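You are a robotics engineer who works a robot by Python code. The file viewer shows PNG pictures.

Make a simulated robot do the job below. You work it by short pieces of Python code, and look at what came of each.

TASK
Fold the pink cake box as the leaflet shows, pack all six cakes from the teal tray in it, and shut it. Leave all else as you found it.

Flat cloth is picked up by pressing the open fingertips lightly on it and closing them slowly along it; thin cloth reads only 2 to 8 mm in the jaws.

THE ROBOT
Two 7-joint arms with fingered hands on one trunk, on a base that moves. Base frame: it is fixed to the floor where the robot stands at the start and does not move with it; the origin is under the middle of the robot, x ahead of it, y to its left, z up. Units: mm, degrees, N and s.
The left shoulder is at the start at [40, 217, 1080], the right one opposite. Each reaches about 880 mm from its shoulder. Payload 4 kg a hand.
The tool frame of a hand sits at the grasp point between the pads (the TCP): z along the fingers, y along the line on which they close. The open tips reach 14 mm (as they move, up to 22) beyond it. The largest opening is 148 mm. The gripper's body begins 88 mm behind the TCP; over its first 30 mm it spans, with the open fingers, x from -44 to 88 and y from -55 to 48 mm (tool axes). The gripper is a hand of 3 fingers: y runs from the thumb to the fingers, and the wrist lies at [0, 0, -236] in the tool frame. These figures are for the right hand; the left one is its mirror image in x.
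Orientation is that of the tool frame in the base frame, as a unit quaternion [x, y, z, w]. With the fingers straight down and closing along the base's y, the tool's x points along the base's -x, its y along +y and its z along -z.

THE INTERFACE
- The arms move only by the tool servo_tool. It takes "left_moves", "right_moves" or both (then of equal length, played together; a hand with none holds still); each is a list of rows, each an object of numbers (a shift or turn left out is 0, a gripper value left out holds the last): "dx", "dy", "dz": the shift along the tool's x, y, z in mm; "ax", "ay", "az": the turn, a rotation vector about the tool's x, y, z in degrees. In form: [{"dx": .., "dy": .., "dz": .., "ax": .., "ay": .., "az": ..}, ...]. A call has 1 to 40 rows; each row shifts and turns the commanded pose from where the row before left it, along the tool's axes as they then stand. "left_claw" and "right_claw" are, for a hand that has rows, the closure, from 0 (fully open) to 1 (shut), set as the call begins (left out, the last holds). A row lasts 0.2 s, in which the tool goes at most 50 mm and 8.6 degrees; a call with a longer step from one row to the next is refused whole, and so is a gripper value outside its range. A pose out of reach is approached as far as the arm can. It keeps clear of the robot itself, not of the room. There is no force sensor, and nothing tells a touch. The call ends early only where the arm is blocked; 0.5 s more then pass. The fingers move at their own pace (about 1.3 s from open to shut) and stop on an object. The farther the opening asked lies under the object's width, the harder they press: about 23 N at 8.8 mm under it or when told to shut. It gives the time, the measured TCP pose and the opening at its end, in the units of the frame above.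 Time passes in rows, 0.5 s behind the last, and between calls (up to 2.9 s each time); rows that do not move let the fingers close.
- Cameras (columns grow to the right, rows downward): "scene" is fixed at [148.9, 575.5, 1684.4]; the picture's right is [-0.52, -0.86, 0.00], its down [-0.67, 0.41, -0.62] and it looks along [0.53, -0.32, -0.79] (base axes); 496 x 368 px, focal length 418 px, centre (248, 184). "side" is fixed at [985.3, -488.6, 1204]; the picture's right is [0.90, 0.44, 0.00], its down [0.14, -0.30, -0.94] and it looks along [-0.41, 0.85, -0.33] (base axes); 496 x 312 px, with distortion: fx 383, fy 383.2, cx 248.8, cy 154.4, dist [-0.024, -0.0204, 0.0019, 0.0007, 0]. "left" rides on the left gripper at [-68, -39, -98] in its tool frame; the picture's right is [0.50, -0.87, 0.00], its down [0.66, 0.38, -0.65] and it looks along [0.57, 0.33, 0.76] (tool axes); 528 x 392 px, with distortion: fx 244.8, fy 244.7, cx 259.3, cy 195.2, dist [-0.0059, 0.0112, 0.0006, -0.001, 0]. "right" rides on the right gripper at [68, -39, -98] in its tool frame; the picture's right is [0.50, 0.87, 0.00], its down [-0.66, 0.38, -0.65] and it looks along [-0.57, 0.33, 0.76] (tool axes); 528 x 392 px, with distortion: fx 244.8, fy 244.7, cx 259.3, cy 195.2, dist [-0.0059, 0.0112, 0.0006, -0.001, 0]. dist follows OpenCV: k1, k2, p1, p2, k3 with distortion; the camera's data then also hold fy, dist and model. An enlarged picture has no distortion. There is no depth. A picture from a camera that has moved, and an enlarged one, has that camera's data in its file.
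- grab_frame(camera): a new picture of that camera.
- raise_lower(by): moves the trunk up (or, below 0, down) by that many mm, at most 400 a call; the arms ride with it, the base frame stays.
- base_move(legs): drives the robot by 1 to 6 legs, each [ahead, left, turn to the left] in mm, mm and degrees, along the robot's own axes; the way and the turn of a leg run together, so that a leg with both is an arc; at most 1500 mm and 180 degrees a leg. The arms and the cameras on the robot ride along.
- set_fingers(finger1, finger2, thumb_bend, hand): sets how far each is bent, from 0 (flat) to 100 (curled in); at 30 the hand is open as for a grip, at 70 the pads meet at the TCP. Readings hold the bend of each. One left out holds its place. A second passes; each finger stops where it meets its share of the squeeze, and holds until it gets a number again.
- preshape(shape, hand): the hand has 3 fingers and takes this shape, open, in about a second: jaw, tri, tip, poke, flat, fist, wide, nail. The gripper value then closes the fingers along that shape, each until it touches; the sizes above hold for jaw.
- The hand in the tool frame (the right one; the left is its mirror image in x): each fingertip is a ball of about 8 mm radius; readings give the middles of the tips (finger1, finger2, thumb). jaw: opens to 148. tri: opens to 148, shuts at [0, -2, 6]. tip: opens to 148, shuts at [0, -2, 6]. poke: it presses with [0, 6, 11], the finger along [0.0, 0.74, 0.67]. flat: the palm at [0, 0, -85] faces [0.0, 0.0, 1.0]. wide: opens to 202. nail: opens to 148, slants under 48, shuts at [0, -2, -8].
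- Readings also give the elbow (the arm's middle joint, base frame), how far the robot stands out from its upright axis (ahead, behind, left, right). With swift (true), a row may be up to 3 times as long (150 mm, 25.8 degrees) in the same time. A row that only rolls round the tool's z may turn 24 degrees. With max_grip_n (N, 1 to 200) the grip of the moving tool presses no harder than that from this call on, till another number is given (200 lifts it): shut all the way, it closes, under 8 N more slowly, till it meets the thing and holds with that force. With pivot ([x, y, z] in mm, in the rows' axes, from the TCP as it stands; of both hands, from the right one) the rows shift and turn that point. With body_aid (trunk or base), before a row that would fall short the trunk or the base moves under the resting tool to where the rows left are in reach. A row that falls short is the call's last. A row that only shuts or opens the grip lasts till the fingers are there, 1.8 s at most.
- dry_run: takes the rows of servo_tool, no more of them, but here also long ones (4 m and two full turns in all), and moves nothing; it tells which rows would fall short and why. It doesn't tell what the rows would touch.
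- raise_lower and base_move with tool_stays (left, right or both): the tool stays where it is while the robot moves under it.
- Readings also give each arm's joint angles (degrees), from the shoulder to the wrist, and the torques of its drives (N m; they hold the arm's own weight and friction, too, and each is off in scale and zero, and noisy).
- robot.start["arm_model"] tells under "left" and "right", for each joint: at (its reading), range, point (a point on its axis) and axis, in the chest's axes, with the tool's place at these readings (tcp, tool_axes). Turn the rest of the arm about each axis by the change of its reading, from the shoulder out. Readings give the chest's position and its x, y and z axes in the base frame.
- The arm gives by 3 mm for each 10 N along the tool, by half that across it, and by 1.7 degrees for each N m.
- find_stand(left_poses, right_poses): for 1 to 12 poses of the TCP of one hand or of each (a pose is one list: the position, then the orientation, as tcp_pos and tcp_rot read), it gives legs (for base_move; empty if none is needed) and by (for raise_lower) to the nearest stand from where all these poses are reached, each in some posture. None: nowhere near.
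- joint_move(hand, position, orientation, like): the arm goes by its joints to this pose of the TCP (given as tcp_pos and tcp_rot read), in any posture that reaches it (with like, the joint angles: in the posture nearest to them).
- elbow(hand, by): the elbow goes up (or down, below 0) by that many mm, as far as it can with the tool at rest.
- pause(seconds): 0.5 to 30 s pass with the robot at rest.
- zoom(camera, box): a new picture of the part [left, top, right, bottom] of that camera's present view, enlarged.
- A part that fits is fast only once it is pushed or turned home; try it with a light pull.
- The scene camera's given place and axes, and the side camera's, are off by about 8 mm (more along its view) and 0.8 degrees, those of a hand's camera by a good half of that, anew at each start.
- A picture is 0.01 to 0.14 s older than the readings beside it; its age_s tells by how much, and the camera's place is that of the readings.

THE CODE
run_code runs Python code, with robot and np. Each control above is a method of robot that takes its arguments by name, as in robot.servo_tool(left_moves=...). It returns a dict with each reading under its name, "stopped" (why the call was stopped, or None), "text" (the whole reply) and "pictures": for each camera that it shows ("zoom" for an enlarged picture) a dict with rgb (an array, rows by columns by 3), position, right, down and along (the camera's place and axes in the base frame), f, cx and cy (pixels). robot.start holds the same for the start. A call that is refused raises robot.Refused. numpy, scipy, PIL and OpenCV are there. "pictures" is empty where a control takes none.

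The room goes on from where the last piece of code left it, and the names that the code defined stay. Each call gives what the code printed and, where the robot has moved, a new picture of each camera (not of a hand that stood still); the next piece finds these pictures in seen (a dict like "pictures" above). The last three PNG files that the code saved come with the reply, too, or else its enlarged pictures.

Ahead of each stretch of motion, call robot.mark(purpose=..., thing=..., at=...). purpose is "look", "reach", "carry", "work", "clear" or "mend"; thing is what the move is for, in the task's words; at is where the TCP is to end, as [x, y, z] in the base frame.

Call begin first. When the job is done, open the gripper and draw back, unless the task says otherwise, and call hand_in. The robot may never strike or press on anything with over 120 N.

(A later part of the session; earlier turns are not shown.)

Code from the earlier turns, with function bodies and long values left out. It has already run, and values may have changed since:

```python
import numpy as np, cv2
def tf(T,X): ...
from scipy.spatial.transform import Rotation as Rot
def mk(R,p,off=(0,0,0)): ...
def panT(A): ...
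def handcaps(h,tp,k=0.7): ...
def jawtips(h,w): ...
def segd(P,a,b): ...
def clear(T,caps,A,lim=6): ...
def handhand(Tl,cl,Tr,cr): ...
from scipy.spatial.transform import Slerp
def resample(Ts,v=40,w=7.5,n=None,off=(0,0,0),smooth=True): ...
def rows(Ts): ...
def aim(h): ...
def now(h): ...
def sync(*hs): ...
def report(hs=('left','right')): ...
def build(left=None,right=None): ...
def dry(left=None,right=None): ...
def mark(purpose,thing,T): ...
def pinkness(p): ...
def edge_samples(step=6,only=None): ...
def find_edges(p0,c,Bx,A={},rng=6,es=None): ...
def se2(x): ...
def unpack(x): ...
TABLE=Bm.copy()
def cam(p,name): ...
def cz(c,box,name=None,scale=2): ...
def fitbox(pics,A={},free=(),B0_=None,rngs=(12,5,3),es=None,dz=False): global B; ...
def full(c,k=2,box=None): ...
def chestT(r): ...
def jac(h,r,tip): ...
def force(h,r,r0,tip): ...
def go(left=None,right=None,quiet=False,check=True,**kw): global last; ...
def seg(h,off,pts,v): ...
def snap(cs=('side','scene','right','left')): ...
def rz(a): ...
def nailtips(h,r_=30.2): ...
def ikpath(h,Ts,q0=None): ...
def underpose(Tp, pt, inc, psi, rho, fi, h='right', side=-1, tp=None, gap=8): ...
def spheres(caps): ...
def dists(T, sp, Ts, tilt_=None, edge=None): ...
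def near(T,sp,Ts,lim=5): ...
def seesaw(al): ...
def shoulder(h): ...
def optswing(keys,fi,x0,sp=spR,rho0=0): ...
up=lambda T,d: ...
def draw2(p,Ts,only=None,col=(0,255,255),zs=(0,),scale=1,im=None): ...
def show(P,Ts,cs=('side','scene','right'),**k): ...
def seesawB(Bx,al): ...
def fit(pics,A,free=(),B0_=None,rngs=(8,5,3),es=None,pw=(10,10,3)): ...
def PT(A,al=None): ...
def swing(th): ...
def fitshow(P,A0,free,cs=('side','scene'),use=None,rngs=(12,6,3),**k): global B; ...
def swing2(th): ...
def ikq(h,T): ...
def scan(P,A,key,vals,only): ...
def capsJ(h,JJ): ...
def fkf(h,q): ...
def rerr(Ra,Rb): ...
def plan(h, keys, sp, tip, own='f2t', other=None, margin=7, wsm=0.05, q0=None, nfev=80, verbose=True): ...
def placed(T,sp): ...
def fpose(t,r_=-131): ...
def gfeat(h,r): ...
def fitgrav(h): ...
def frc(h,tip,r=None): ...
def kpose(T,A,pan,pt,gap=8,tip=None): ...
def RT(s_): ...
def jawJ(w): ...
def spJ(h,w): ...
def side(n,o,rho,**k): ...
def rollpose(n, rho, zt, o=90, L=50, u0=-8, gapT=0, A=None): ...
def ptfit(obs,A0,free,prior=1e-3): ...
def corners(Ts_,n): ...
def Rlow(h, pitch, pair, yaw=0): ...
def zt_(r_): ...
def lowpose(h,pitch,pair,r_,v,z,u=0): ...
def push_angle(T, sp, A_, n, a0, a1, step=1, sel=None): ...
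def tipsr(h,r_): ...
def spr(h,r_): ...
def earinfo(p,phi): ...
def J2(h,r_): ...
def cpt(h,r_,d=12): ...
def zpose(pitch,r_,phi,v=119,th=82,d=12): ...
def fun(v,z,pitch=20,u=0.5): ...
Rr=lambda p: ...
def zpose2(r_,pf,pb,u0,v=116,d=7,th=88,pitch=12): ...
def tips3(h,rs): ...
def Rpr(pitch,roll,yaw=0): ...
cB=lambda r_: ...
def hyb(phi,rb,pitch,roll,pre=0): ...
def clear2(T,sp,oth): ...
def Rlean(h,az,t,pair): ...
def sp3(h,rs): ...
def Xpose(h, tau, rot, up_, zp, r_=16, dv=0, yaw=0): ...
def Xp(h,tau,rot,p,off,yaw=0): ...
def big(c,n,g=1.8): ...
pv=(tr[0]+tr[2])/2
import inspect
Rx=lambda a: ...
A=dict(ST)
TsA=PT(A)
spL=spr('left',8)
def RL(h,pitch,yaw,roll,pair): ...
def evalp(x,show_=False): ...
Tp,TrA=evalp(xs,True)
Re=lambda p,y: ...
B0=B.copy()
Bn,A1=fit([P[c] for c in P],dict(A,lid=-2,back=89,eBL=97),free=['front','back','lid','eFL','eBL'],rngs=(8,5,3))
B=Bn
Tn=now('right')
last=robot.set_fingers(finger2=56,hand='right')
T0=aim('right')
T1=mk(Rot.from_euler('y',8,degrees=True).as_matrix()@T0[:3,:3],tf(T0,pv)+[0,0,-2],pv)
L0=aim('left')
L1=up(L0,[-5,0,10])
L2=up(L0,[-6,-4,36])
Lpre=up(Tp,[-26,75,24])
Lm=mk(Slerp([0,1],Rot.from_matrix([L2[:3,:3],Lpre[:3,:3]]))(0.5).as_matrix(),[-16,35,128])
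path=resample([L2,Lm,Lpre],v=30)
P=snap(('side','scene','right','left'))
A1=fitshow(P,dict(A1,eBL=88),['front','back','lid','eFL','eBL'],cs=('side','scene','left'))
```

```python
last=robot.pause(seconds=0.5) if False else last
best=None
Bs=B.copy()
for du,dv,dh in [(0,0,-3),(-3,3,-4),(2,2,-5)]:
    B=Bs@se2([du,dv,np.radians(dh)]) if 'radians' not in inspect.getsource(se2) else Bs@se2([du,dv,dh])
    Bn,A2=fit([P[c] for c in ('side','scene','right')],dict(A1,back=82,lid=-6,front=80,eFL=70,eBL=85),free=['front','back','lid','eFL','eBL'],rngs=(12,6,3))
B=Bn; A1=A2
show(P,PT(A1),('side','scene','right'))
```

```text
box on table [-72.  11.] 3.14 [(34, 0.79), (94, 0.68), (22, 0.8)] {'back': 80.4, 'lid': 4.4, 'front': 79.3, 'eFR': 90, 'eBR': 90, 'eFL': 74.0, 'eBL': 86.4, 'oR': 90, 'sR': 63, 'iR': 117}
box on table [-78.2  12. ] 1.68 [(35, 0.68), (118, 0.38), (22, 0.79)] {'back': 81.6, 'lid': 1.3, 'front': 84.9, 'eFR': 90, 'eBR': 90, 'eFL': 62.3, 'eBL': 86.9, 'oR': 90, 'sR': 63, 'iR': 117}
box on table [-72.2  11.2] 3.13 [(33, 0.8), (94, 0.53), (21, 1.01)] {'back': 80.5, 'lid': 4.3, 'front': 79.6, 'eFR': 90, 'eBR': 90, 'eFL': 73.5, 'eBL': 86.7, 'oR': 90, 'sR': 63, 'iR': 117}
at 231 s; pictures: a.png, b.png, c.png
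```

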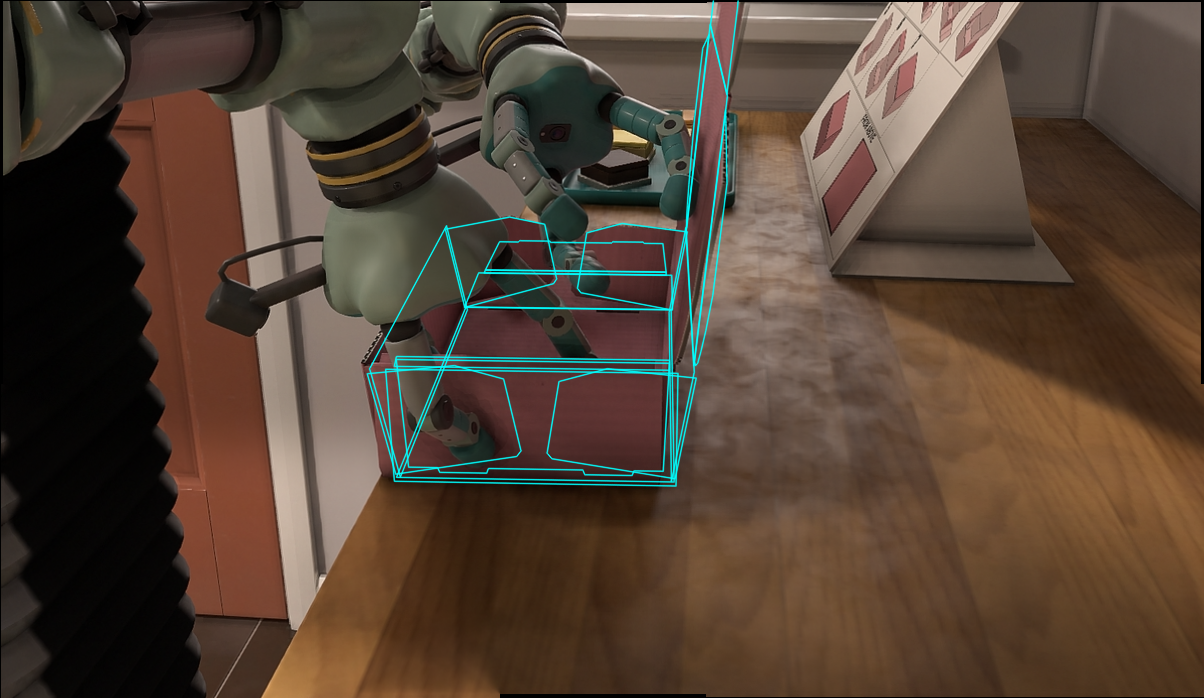

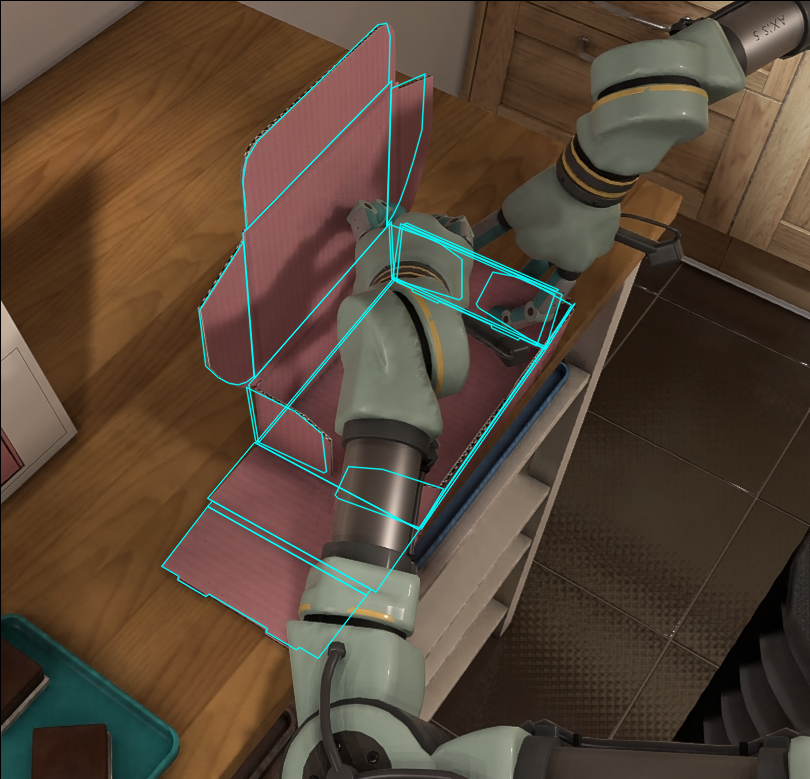

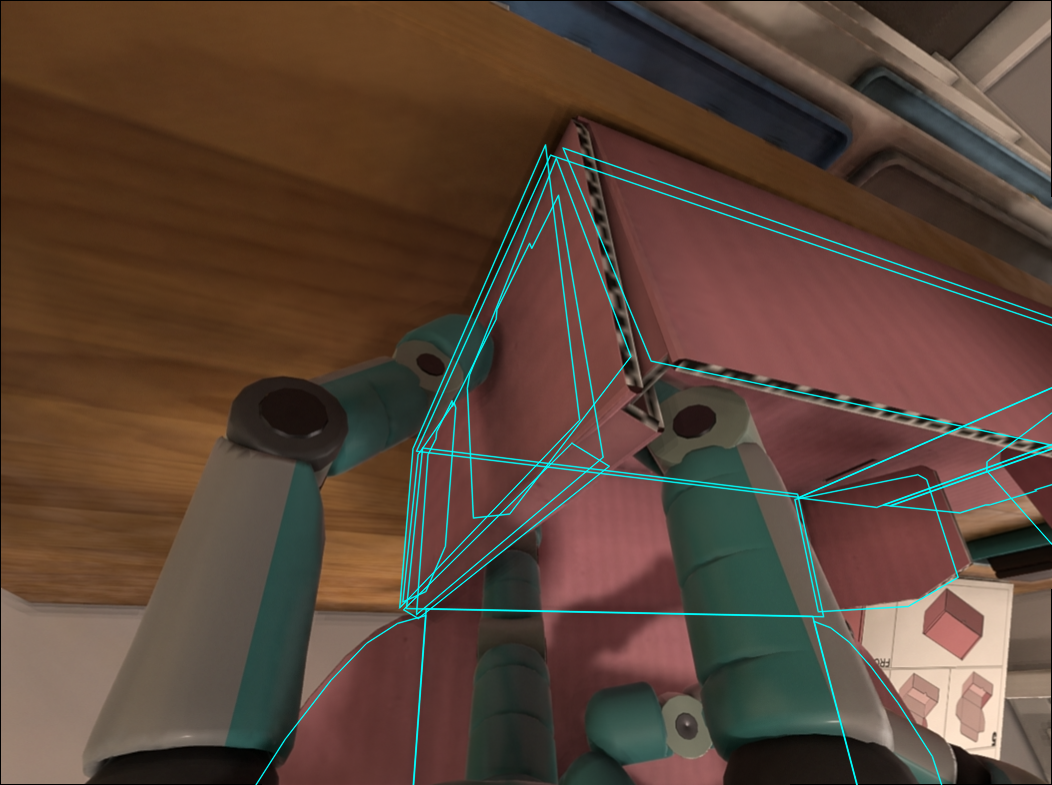

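```python
P=snap(('side','scene','right','left'))
B=TABLE@se2([-78.2,12,1.68])
A1=fitshow(P,dict(A1,back=81.6,lid=1.3,front=84,eFL=65,eBL=87,sR=50,iR=130),['front','back','lid','eFL','eBL'],cs=('side','right'),rngs=(6,3))
c=cz('left',[230,0,430,150],'c.png')
report()
```

```text
box on table [-76.6  12.3] 2.08 [(47, 0.38), (110, 0.42), (26, 0.56), (9, 1.99)] {'back': 84.4, 'lid': -2.0, 'front': 83.6, 'eFR': 90, 'eBR': 90, 'eFL': 67.7, 'eBL': 87.5, 'oR': 90, 'sR': 50, 'iR': 130}
left tcp [ 38.1 -55.8 122.1] off aim [-1.8 -0.9  0.6] [ 0.3  0.3 -0. ] w 64.0 bend [59.0, 49.0, 51.0]
   tips [[21.8, -76.3, 133.9], [81.1, -51.1, 137.7], [30.4, -46.0, 80.8]] q [60.7, 26.0, -58.7, 102.1, -128.0, 52.6, 170.5] 
   tq [16.39, 0.18, 6.78, 2.16, -0.15, -0.53, 0.03] tool tips [[-24.3, 14.0, 6.2], [39.6, 22.5, 5.6], [0.0, -42.7, 6.1]]
right tcp [ -25.9 -115.6   31.5] off aim [-0.6 -1.1  1.9] [ 0.2 -0.  -0.2] w 6.1 bend [70.0, 37.0, 69.0]
   tips [[-27.0, -106.7, 26.8], [35.7, -90.6, 37.9], [-25.8, -127.2, 22.7]] q [89.0, 37.7, -93.8, 110.5, -130.3, 88.5, 144.6] 
   tq [14.87, 0.38, 5.64, -0.57, 0.47, 0.0, -0.2] tool tips [[3.5, 7.8, 5.4], [-57.0, 32.3, 12.6], [0.3, -12.8, 7.0]]
at 231 s; pictures: a.png, b.png, c.png
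```

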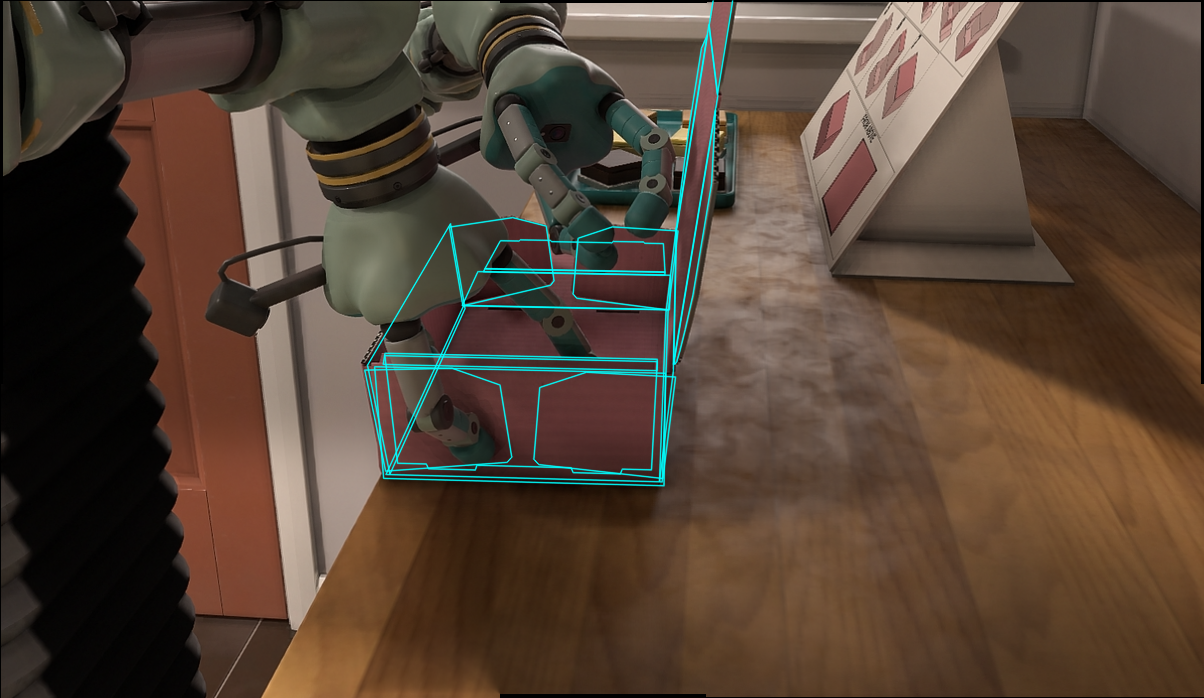

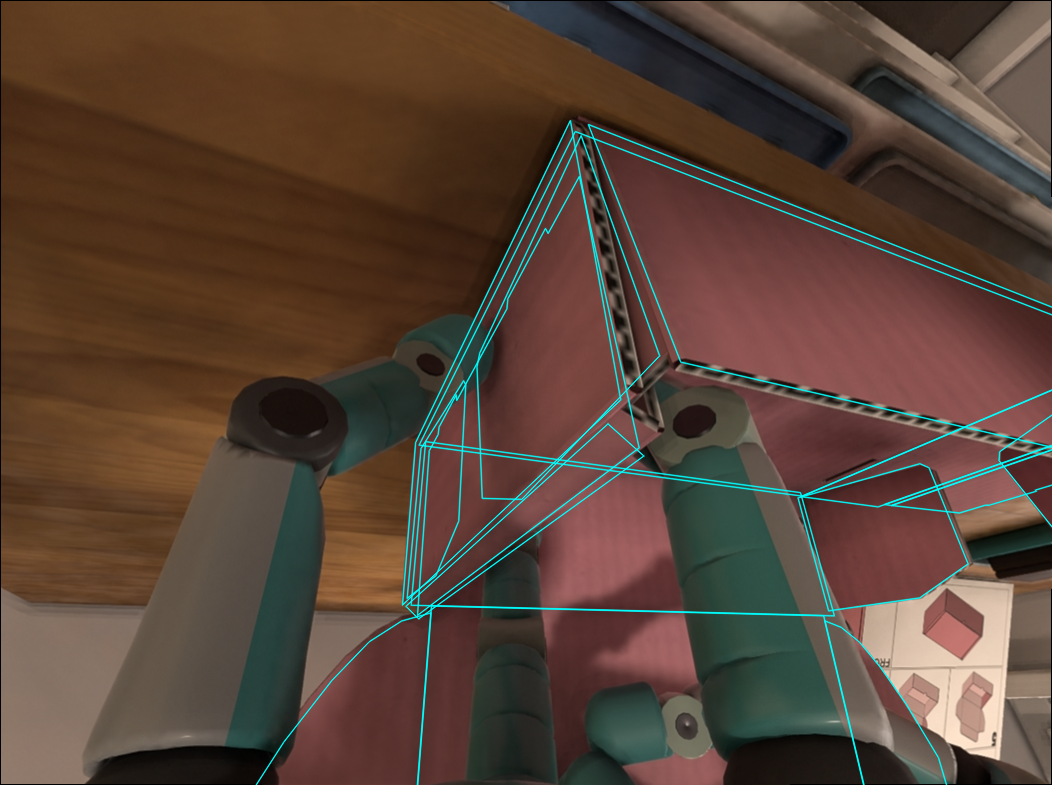

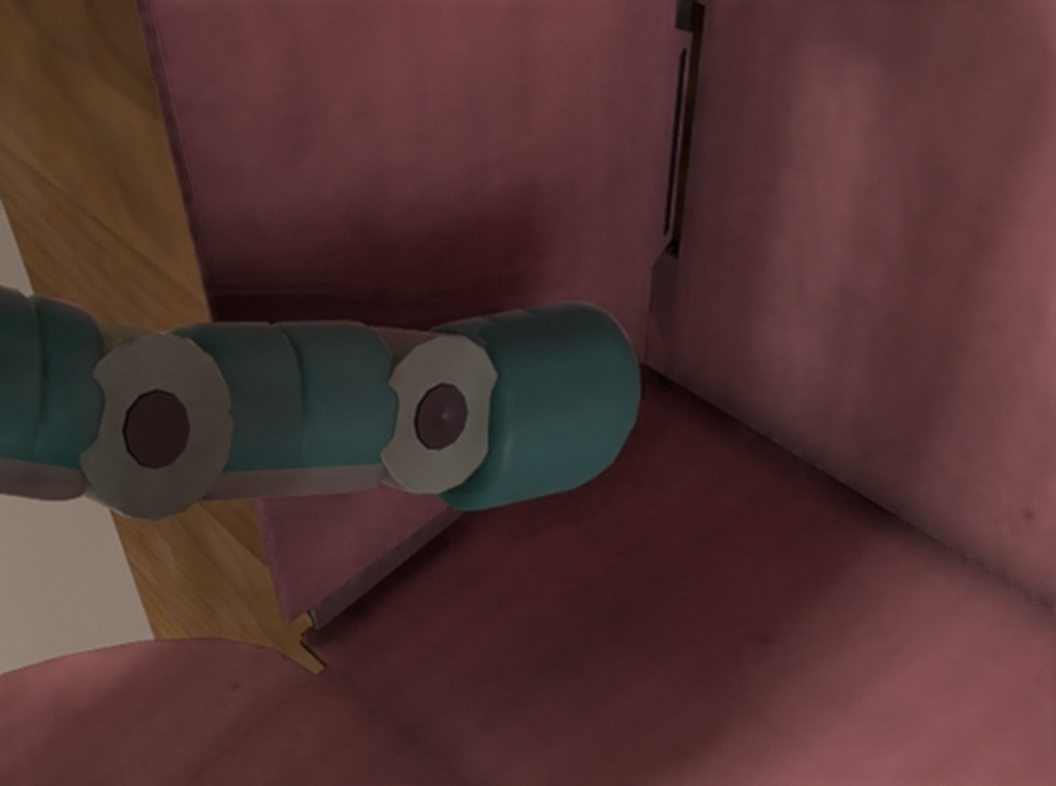

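```python
mark('work','right inner wall of the cake box',aim('right'))
last=robot.set_fingers(finger2=58,hand='right'); report()
TsA=PT(A1)
spLn=spheres(handcaps('left',last['left_fingertips'],0.55)); 
oth=placed(now('right'),sp3('right',[10,34,12]))
cp={c[0]:c for c in handcaps('left',last['left_fingertips'],0.55)}
print([ (k,cp[k][1].round(0),cp[k][2].round(0)) for k in ('f2p','f2m','f2t')])
for yaw in (10,16,22):
  for uc in (42,48,54,60):
    R=RL('left',24,yaw,-4,(2,)); m=cp['f2m'][1]*0.25+cp['f2m'][2]*0.75; T=mk(R,[uc,-111,80],m)
    print(yaw,uc,{k:v for k,v in near(T,spLn,PT(dict(A1,back=90)),4).items()},clear2(T,spLn,oth))
```

```text
left tcp [ 38.  -55.5 121.3] off aim [-1.9 -0.6 -0.2] [ 0.3  0.3 -0. ] w 0.0 bend [71.0, 70.0, 70.0]
   tips [[38.6, -64.0, 123.8], [46.7, -58.3, 121.0], [38.4, -58.6, 113.7]] q [60.7, 25.9, -58.7, 101.9, -127.9, 52.6, 170.5] 
   tq [16.17, 0.44, 6.84, 2.99, -0.02, -0.59, -0.06] tool tips [[-3.3, 5.4, 6.3], [6.6, 2.7, 5.7], [-0.5, -5.7, 5.9]]
right tcp [ -25.9 -115.7   31.4] off aim [-0.6 -1.2  1.8] [ 0.2 -0.  -0.2] w 6.1 bend [70.0, 44.0, 69.0]
   tips [[-27.0, -106.8, 26.7], [25.8, -94.6, 34.4], [-25.8, -127.3, 22.6]] q [89.0, 37.7, -93.7, 110.5, -130.3, 88.5, 144.6] 
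   tq [15.43, 0.61, 5.26, 0.02, 0.42, 0.08, -0.13] tool tips [[3.5, 7.8, 5.4], [-47.3, 26.8, 12.9], [0.3, -12.8, 7.0]]
[('f2p', array([ -0., -38., -86.]), array([ -0., -36., -38.])), ('f2m', array([ -0., -36., -38.]), array([ -0., -20.,  -8.])), ('f2t', array([ -0., -20.,  -8.]), array([-0., -6.,  6.]))]
10 42 {('f1p', 'lid'): -11.0, ('f1m', 'lid'): -10.0, ('palm', 'lid'): -1.4, ('f1p', 'dR'): -7.3, ('f1m', 'dR'): -8.3, ('f1t', 'dR'): 1.9, ('f2m', 'oR'): 2.5, ('f2m', 'sR'): -1.9, ('f2t', 'sR'): 3.2, ('f2m', 'iR'): -1.9, ('f2t', 'iR'): 3.2} (3.2, 'f0p')
10 48 {('f1p', 'lid'): -12.2, ('f1m', 'lid'): -8.7, ('palm', 'lid'): -7.4, ('f1p', 'dR'): -5.8, ('f1m', 'dR'): -11.0, ('f1t', 'dR'): -4.1, ('f2m', 'oR'): 2.5, ('f2m', 'sR'): -1.9, ('f2t', 'sR'): 3.2, ('f2m', 'iR'): -1.9, ('f2t', 'iR'): 3.2} (8.1, 'f0p')
10 54 {('f1p', 'lid'): -10.3, ('f1m', 'lid'): -3.4, ('palm', 'lid'): -13.4, ('wrist', 'lid'): 2.8, ('f1p', 'dR'): -0.9, ('f1m', 'dR'): -10.9, ('f1t', 'dR'): -8.9, ('f2m', 'oR'): 2.5, ('f2m', 'sR'): -1.9, ('f2t', 'sR'): 3.2, ('f2m', 'iR'): -1.9, ('f2t', 'iR'): 3.2} (13.0, 'f0p')
10 60 {('f1p', 'lid'): -4.3, ('f1m', 'lid'): 2.2, ('palm', 'lid'): -19.4, ('neck', 'lid'): -1.3, ('wrist', 'lid'): -3.2, ('f1m', 'dR'): -4.9, ('f1t', 'dR'): -9.2, ('f2m', 'dR'): 3.3, ('f2t', 'dR'): 1.3, ('f2m', 'oR'): 2.5, ('f2m', 'sR'): -1.9, ('f2t', 'sR'): 3.2, ('f2m', 'iR'): -1.9, ('f2t', 'iR'): 3.2} (17.8, 'f0p')
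16 42 {('f1p', 'lid'): -9.7, ('f1m', 'lid'): -8.7, ('f1p', 'dR'): -3.5, ('f1m', 'dR'): -6.4, ('f1t', 'dR'): 0.3, ('f2m', 'oR'): 2.5, ('f2m', 'sR'): -1.9, ('f2t', 'sR'): 3.1, ('f2m', 'iR'): -1.9, ('f2t', 'iR'): 3.1} (3.4, 'f2p')
16 48 {('f1p', 'lid'): -12.5, ('f1m', 'lid'): -10.5, ('palm', 'lid'): -0.0, ('f1p', 'dR'): -3.4, ('f1m', 'dR'): -11.2, ('f1t', 'dR'): -5.7, ('f2m', 'oR'): 2.5, ('f2m', 'sR'): -1.9, ('f2t', 'sR'): 3.1, ('f2m', 'iR'): -1.9, ('f2t', 'iR'): 3.1} (8.3, 'f0p')
16 54 {('f1p', 'lid'): -12.2, ('f1m', 'lid'): -4.6, ('palm', 'lid'): -6.0, ('f1p', 'dR'): 0.1, ('f1m', 'dR'): -9.3, ('f1t', 'dR'): -9.2, ('f2m', 'oR'): 2.5, ('f2m', 'sR'): -1.9, ('f2t', 'sR'): 3.1, ('f2m', 'iR'): -1.9, ('f2t', 'iR'): 3.1} (13.1, 'f0p')
16 60 {('f1p', 'lid'): -10.0, ('f1m', 'lid'): 1.3, ('palm', 'lid'): -12.0, ('f0t', 'dR'): 1.8, ('f1m', 'dR'): -3.4, ('f1t', 'dR'): -8.6, ('f2m', 'dR'): 2.4, ('f2t', 'dR'): -1.5, ('f2m', 'oR'): 2.5, ('f2m', 'sR'): -1.9, ('f2t', 'sR'): 3.1, ('f2m', 'iR'): -1.9, ('f2t', 'iR'): 3.1} (18.0, 'f0p')
22 42 {('f1p', 'lid'): -8.1, ('f1m', 'lid'): -7.1, ('f1p', 'dR'): 0.2, ('f1m', 'dR'): -5.2, ('f1t', 'dR'): -1.0, ('f2m', 'oR'): 2.6, ('f2m', 'sR'): -1.9, ('f2t', 'sR'): 2.9, ('f2m', 'iR'): -1.9, ('f2t', 'iR'): 2.9} (0.8, 'f2p')
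22 48 {('f1p', 'lid'): -12.0, ('f1m', 'lid'): -11.3, ('f1p', 'dR'): -0.4, ('f1m', 'dR'): -11.0, ('f1t', 'dR'): -7.0, ('f2m', 'oR'): 2.6, ('f2m', 'sR'): -1.9, ('f2t', 'sR'): 2.9, ('f2m', 'iR'): -1.9, ('f2t', 'iR'): 2.9} (6.0, 'f2p')
22 54 {('f1p', 'lid'): -11.6, ('f1m', 'lid'): -5.6, ('palm', 'lid'): 1.4, ('f1p', 'dR'): 1.7, ('f1m', 'dR'): -8.1, ('f1t', 'dR'): -9.1, ('f2t', 'dR'): 1.9, ('f2m', 'oR'): 2.6, ('f2m', 'sR'): -1.9, ('f2t', 'sR'): 2.9, ('f2m', 'iR'): -1.9, ('f2t', 'iR'): 2.9} (11.4, 'f2p')
22 60 {('f1p', 'lid'): -11.7, ('f1m', 'lid'): 0.2, ('palm', 'lid'): -4.6, ('f0t', 'dR'): -1.4, ('f1m', 'dR'): -2.1, ('f1t', 'dR'): -7.7, ('f2m', 'dR'): 1.6, ('f2t', 'dR'): -4.1, ('f2m', 'oR'): 2.6, ('f2m', 'sR'): -1.9, ('f2t', 'sR'): 2.9, ('f2m', 'iR'): -1.9, ('f2t', 'iR'): 2.9} (16.7, 'f2p')
at 233 s; pictures: scene, left, side
```

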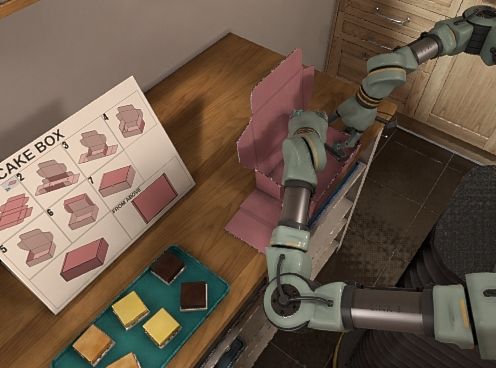

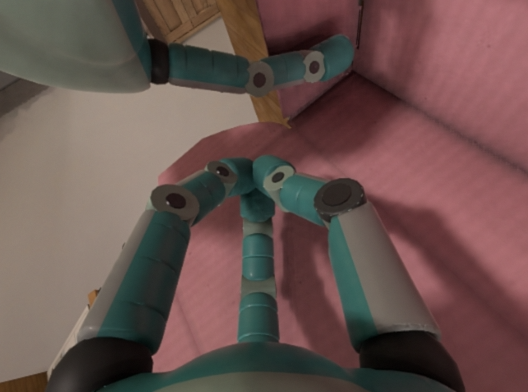

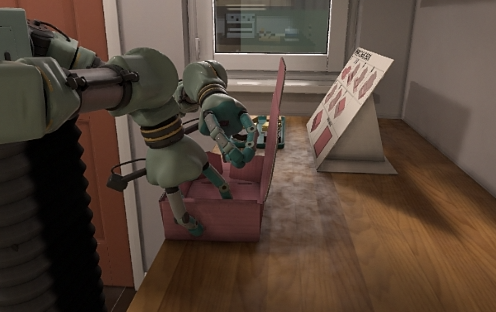

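```python
mpt=cp['f2m'][1]*0.25+cp['f2m'][2]*0.75
oth=placed(now('right'),sp3('right',[10,46,12]))
Tp=mk(RL('left',24,18,-4,(2,)),[49,-112,80],mpt)
path=resample([aim('left'),up(Tp,[-4,14,14]),up(Tp,[0,1,7]),up(Tp,[0,0,2])],v=[25,12,5])
for T in path: print(T[:3,3].round(0),near(T,spLn,TsA,2),clear2(T,spLn,oth))
mark('reach','top of the right wall of the cake box',path[-1])
go(left=path); report(['right']); print(frc('left',mpt),frc('right',pv))
c=cz('side',[140,120,300,250],'a.png'); c=cz('right',[130,110,400,330],'b.png'); c=cz('left',[140,0,420,240],'c.png')
```

```text
[ 40. -55. 121.] {} (32.0, 'f0t')
[ 45. -81. 118.] {} (17.5, 'f2t')
[  49. -102.  114.] {} (7.4, 'f2m')
[  53. -117.  110.] {} (4.9, 'f2m')
[  57. -129.  106.] {('f1p', 'lid'): -0.9, ('f1m', 'lid'): 0.1} (4.4, 'f2m')
[  58. -134.  101.] {('f1p', 'lid'): -3.0, ('f1m', 'lid'): -2.0, ('f1p', 'dR'): 0.9, ('f1m', 'dR'): -0.6} (2.8, 'f2p')
[  58. -134.   97.] {('f1p', 'lid'): -3.5, ('f1m', 'lid'): -2.5, ('f1p', 'dR'): 0.0, ('f1m', 'dR'): -1.1, ('f2m', 'sR'): -0.2, ('f2m', 'iR'): -0.2} (2.2, 'f2p')
t 234.4
left tcp [  58.3 -137.3   95.7] off aim [ 0.3 -2.9 -1.6] [ 0.1  0.  -0.1] w 0.0 bend [71.0, 70.0, 70.0]
   tips [[58.0, -145.9, 98.3], [66.6, -141.1, 95.4], [58.4, -140.5, 88.2]] q [59.0, 11.4, -55.2, 84.1, -122.7, 54.2, 151.8] 
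   tq [16.33, -1.3, 5.47, 2.57, -0.13, -0.57, 0.1] tool tips [[-3.3, 5.4, 6.3], [6.6, 2.7, 5.7], [-0.5, -5.7, 5.9]]
right tcp [ -25.9 -115.7   31.4] off aim [-0.6 -1.2  1.8] [ 0.3 -0.2 -0.2] w 6.2 bend [70.0, 44.0, 69.0]
   tips [[-27.0, -106.8, 26.7], [25.8, -94.6, 34.5], [-25.8, -127.2, 22.5]] q [89.0, 37.7, -93.7, 110.5, -130.3, 88.5, 144.6] 
   tq [15.38, 0.3, 5.1, -0.25, 0.49, 0.21, -0.1] tool tips [[3.5, 7.8, 5.4], [-47.3, 26.8, 12.9], [0.3, -12.8, 7.0]]
[-2.3  2.4  1.7] [0.5 0.1 4.3]
at 234 s; pictures: scene, left, side, a.png, b.png, c.png
```

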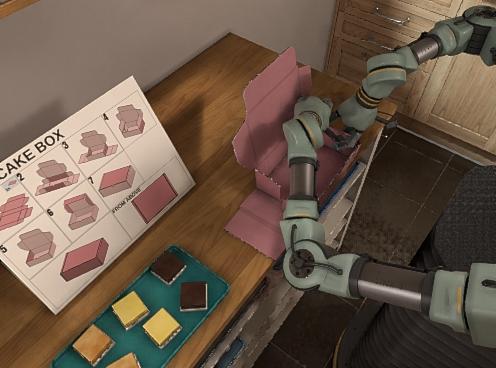

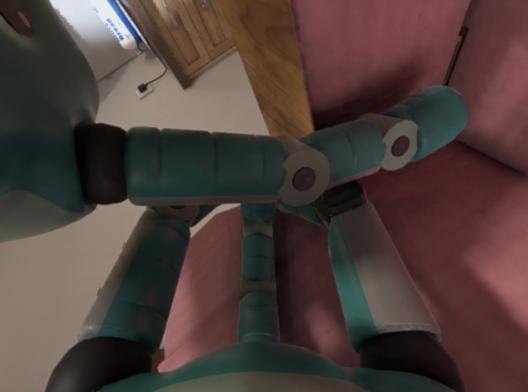

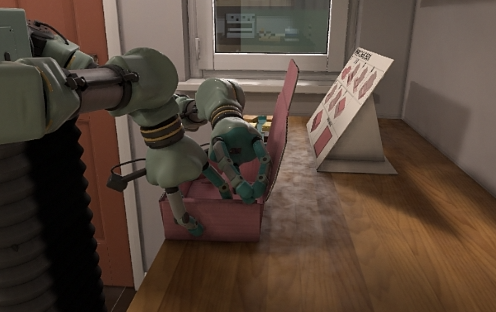

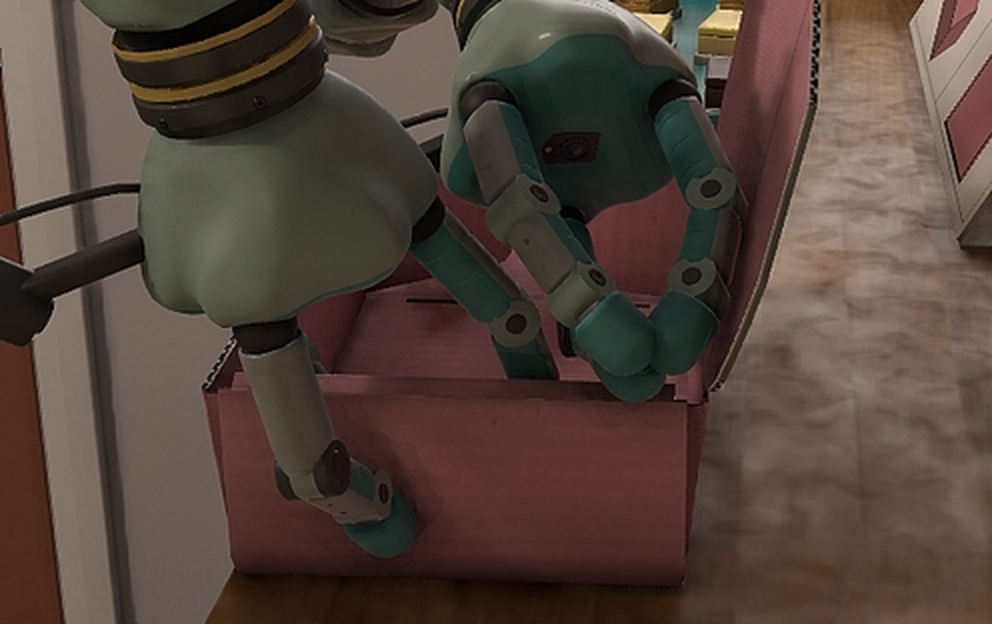

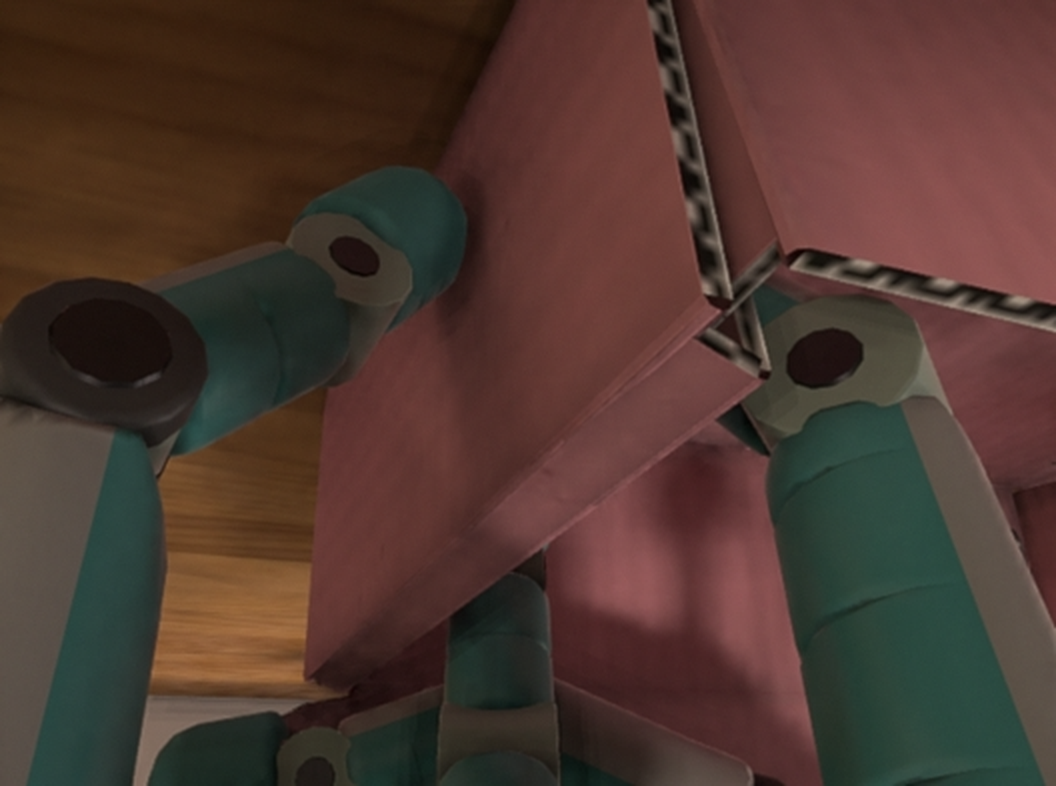

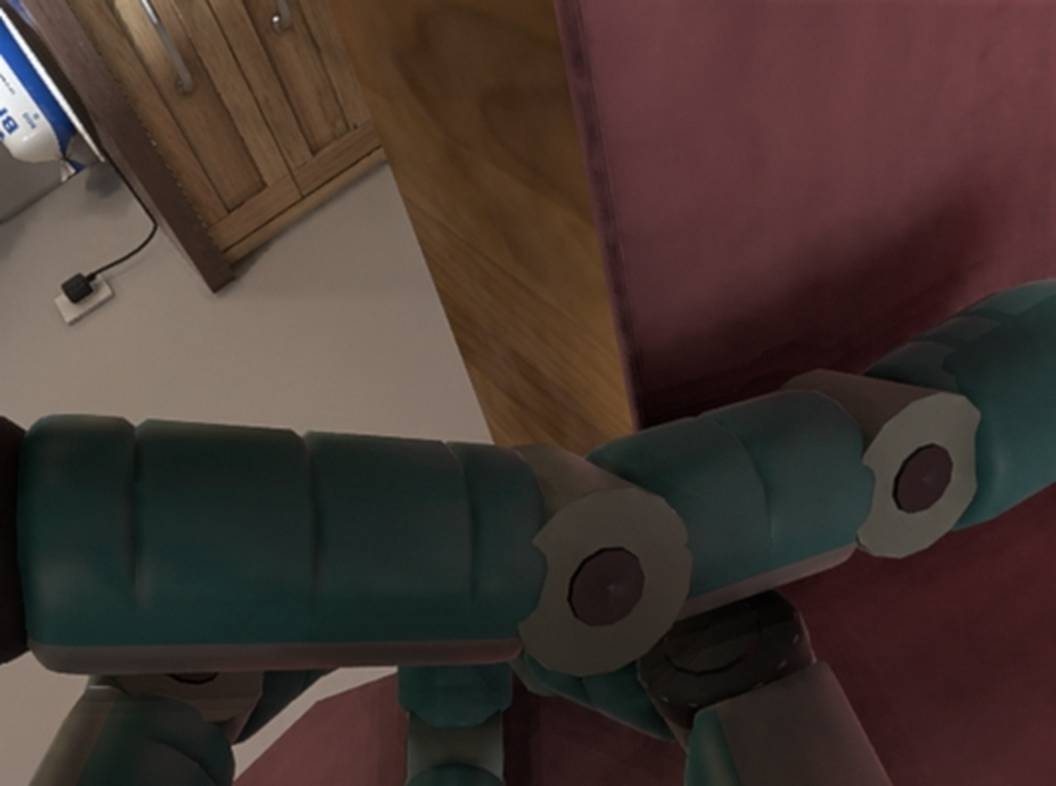

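```python
T0=aim('left'); T1=up(T0,[0,2,-17])
mark('work','top of the right wall of the cake box',T1)
go(left=resample([T0,T1],v=5)); report(['right']); print(frc('left',mpt),frc('right',pv))
c=cz('side',[140,120,300,250],'a.png'); c=cz('right',[250,150,370,270],'b.png'); c=cz('left',[400,0,520,120],'c.png')
```

```text
t 235.5
left tcp [  56.1 -136.3   87.8] off aim [-1.9 -3.9  7.5] [ 0.2 -0.3  0. ] w 0.0 bend [71.0, 70.0, 70.0]
   tips [[57.0, -144.8, 92.3], [65.5, -140.8, 89.5], [57.1, -138.8, 83.4]] q [58.1, 11.4, -55.3, 83.7, -122.5, 53.4, 150.7] 
   tq [10.6, 3.77, 1.58, -1.99, -1.04, 1.45, 0.01] tool tips [[-2.3, 7.4, 5.8], [7.2, 5.0, 5.9], [0.3, -2.9, 4.3]]
right tcp [ -26.2 -115.8   31.4] off aim [-0.9 -1.3  1.8] [ 0.4 -0.3 -0.2] w 6.2 bend [70.0, 44.0, 69.0]
   tips [[-27.3, -106.9, 26.7], [25.5, -94.8, 34.7], [-26.1, -127.3, 22.5]] q [88.9, 37.6, -93.7, 110.3, -130.3, 88.4, 144.5] 
   tq [15.08, 0.52, 5.59, -0.39, 0.7, 0.34, -0.17] tool tips [[3.5, 7.8, 5.4], [-47.3, 26.8, 12.9], [0.3, -12.8, 7.0]]
[-2.7 -2.9 13.9] [1.1 0.5 3.5]
at 236 s; pictures: scene, left, side, a.png, b.png, c.png
```

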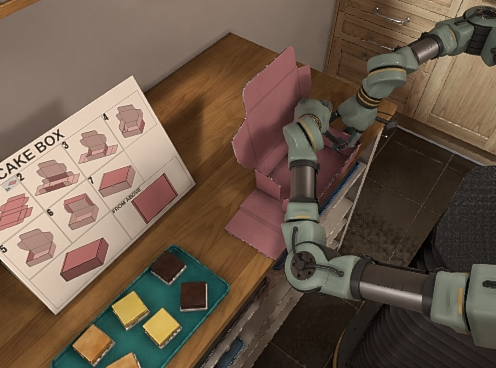

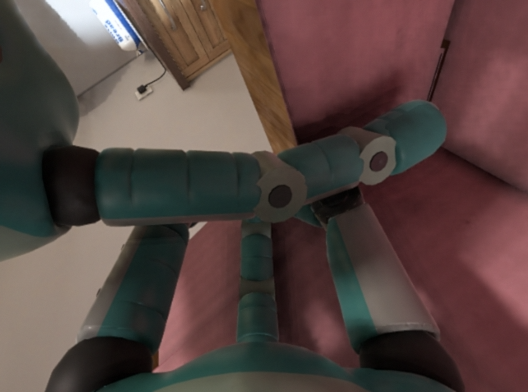

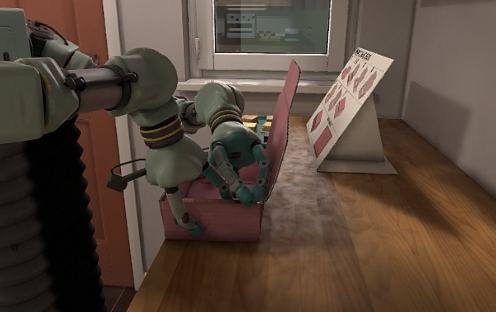

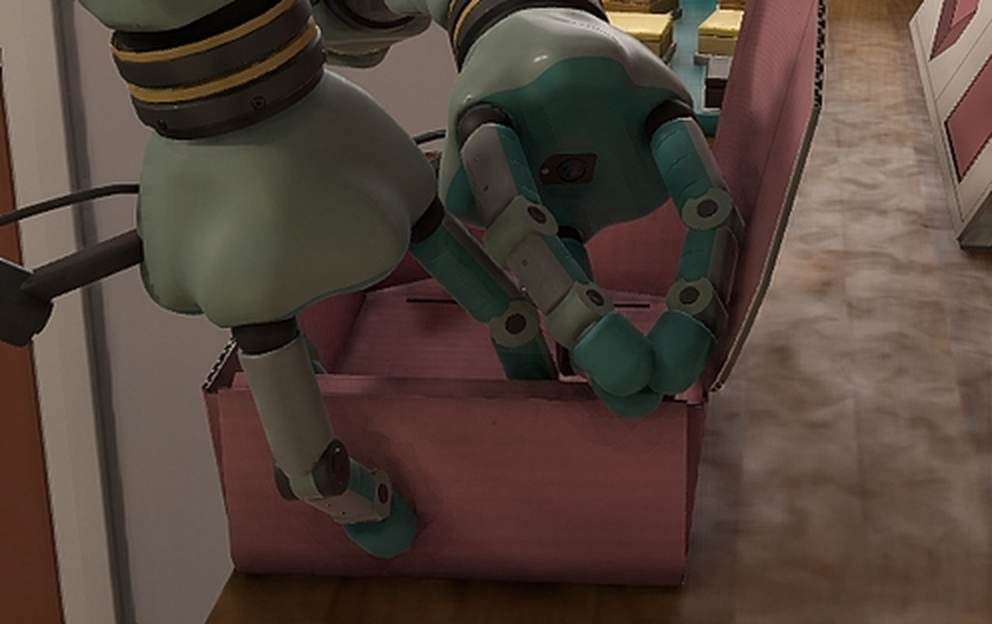

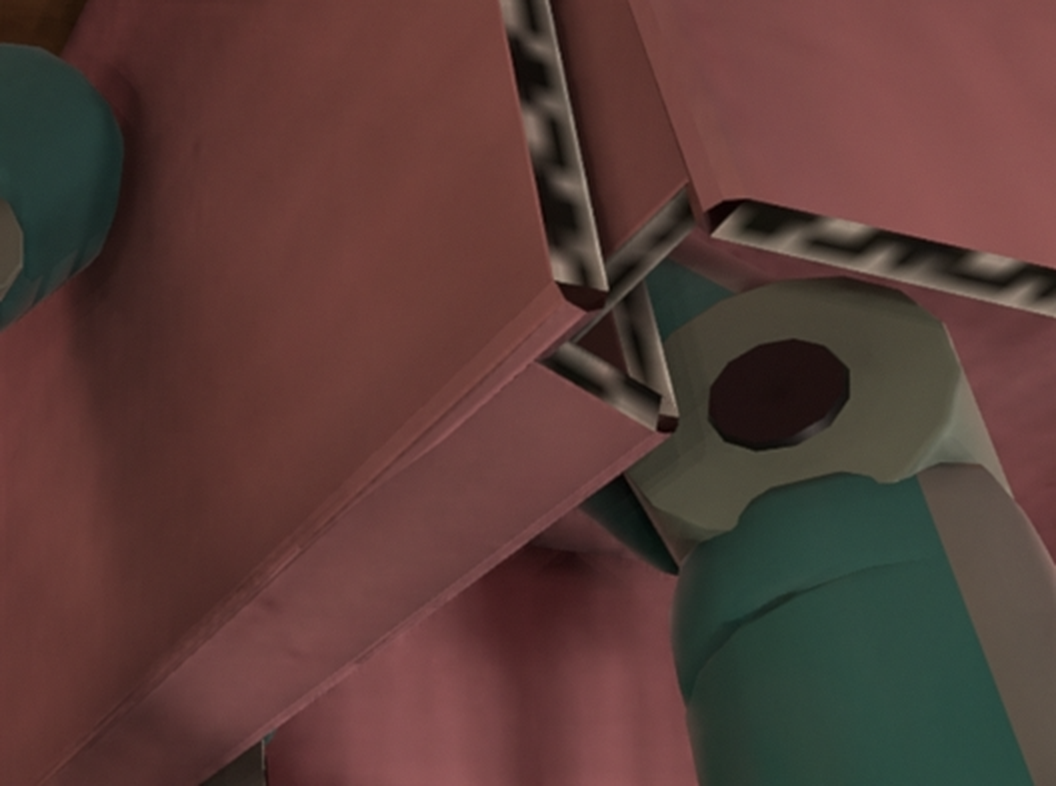

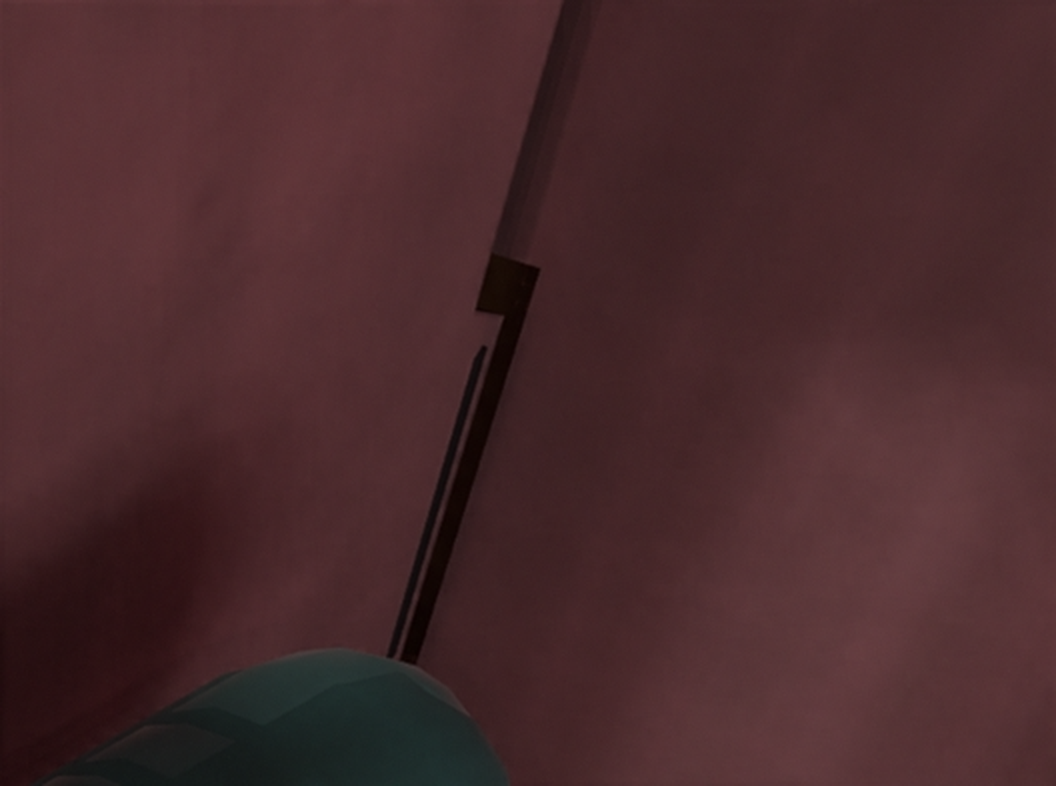

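```python
T0=aim('left'); T1=up(T0,[0,1,-14])
mark('work','top of the right wall of the cake box',T1)
go(left=resample([T0,T1],v=4)); report(['right']); print(frc('left',mpt),frc('right',pv))
c=cz('side',[140,120,300,250],'a.png'); c=cz('right',[250,150,370,270],'b.png'); c=cz('left',[380,0,500,120],'c.png')
```

```text
t 236.9
left tcp [  58.5 -134.5   85. ] off aim [ 0.5 -3.1 18.7] [ 0.3 -0.6 -0. ] w 0.0 bend [70.0, 69.0, 70.0]
   tips [[59.4, -145.6, 91.4], [68.0, -140.6, 89.5], [59.9, -138.7, 84.0]] q [57.7, 11.4, -55.3, 83.1, -122.3, 53.0, 149.9] 
   tq [1.99, 6.48, -4.66, -7.57, -2.32, 3.56, 0.03] tool tips [[-3.2, 10.1, 7.3], [6.6, 8.1, 6.2], [-0.1, 0.9, 4.4]]
right tcp [ -24.5 -115.2   30.5] off aim [ 0.8 -0.7  0.9] [ 0.1 -0.4 -0.2] w 6.4 bend [70.0, 44.0, 69.0]
   tips [[-26.4, -105.6, 26.0], [27.2, -94.2, 33.7], [-24.4, -126.8, 21.7]] q [88.8, 37.5, -93.8, 109.8, -130.3, 88.2, 144.3] 
   tq [16.14, -0.35, 5.85, 0.67, 1.11, 0.27, -0.18] tool tips [[4.3, 8.4, 5.1], [-47.3, 26.8, 12.9], [0.3, -12.8, 7.0]]
[-5.9 -0.6 32.4] [ 3.2 -0.9  1.4]
at 237 s; pictures: scene, left, side, a.png, b.png, c.png
```

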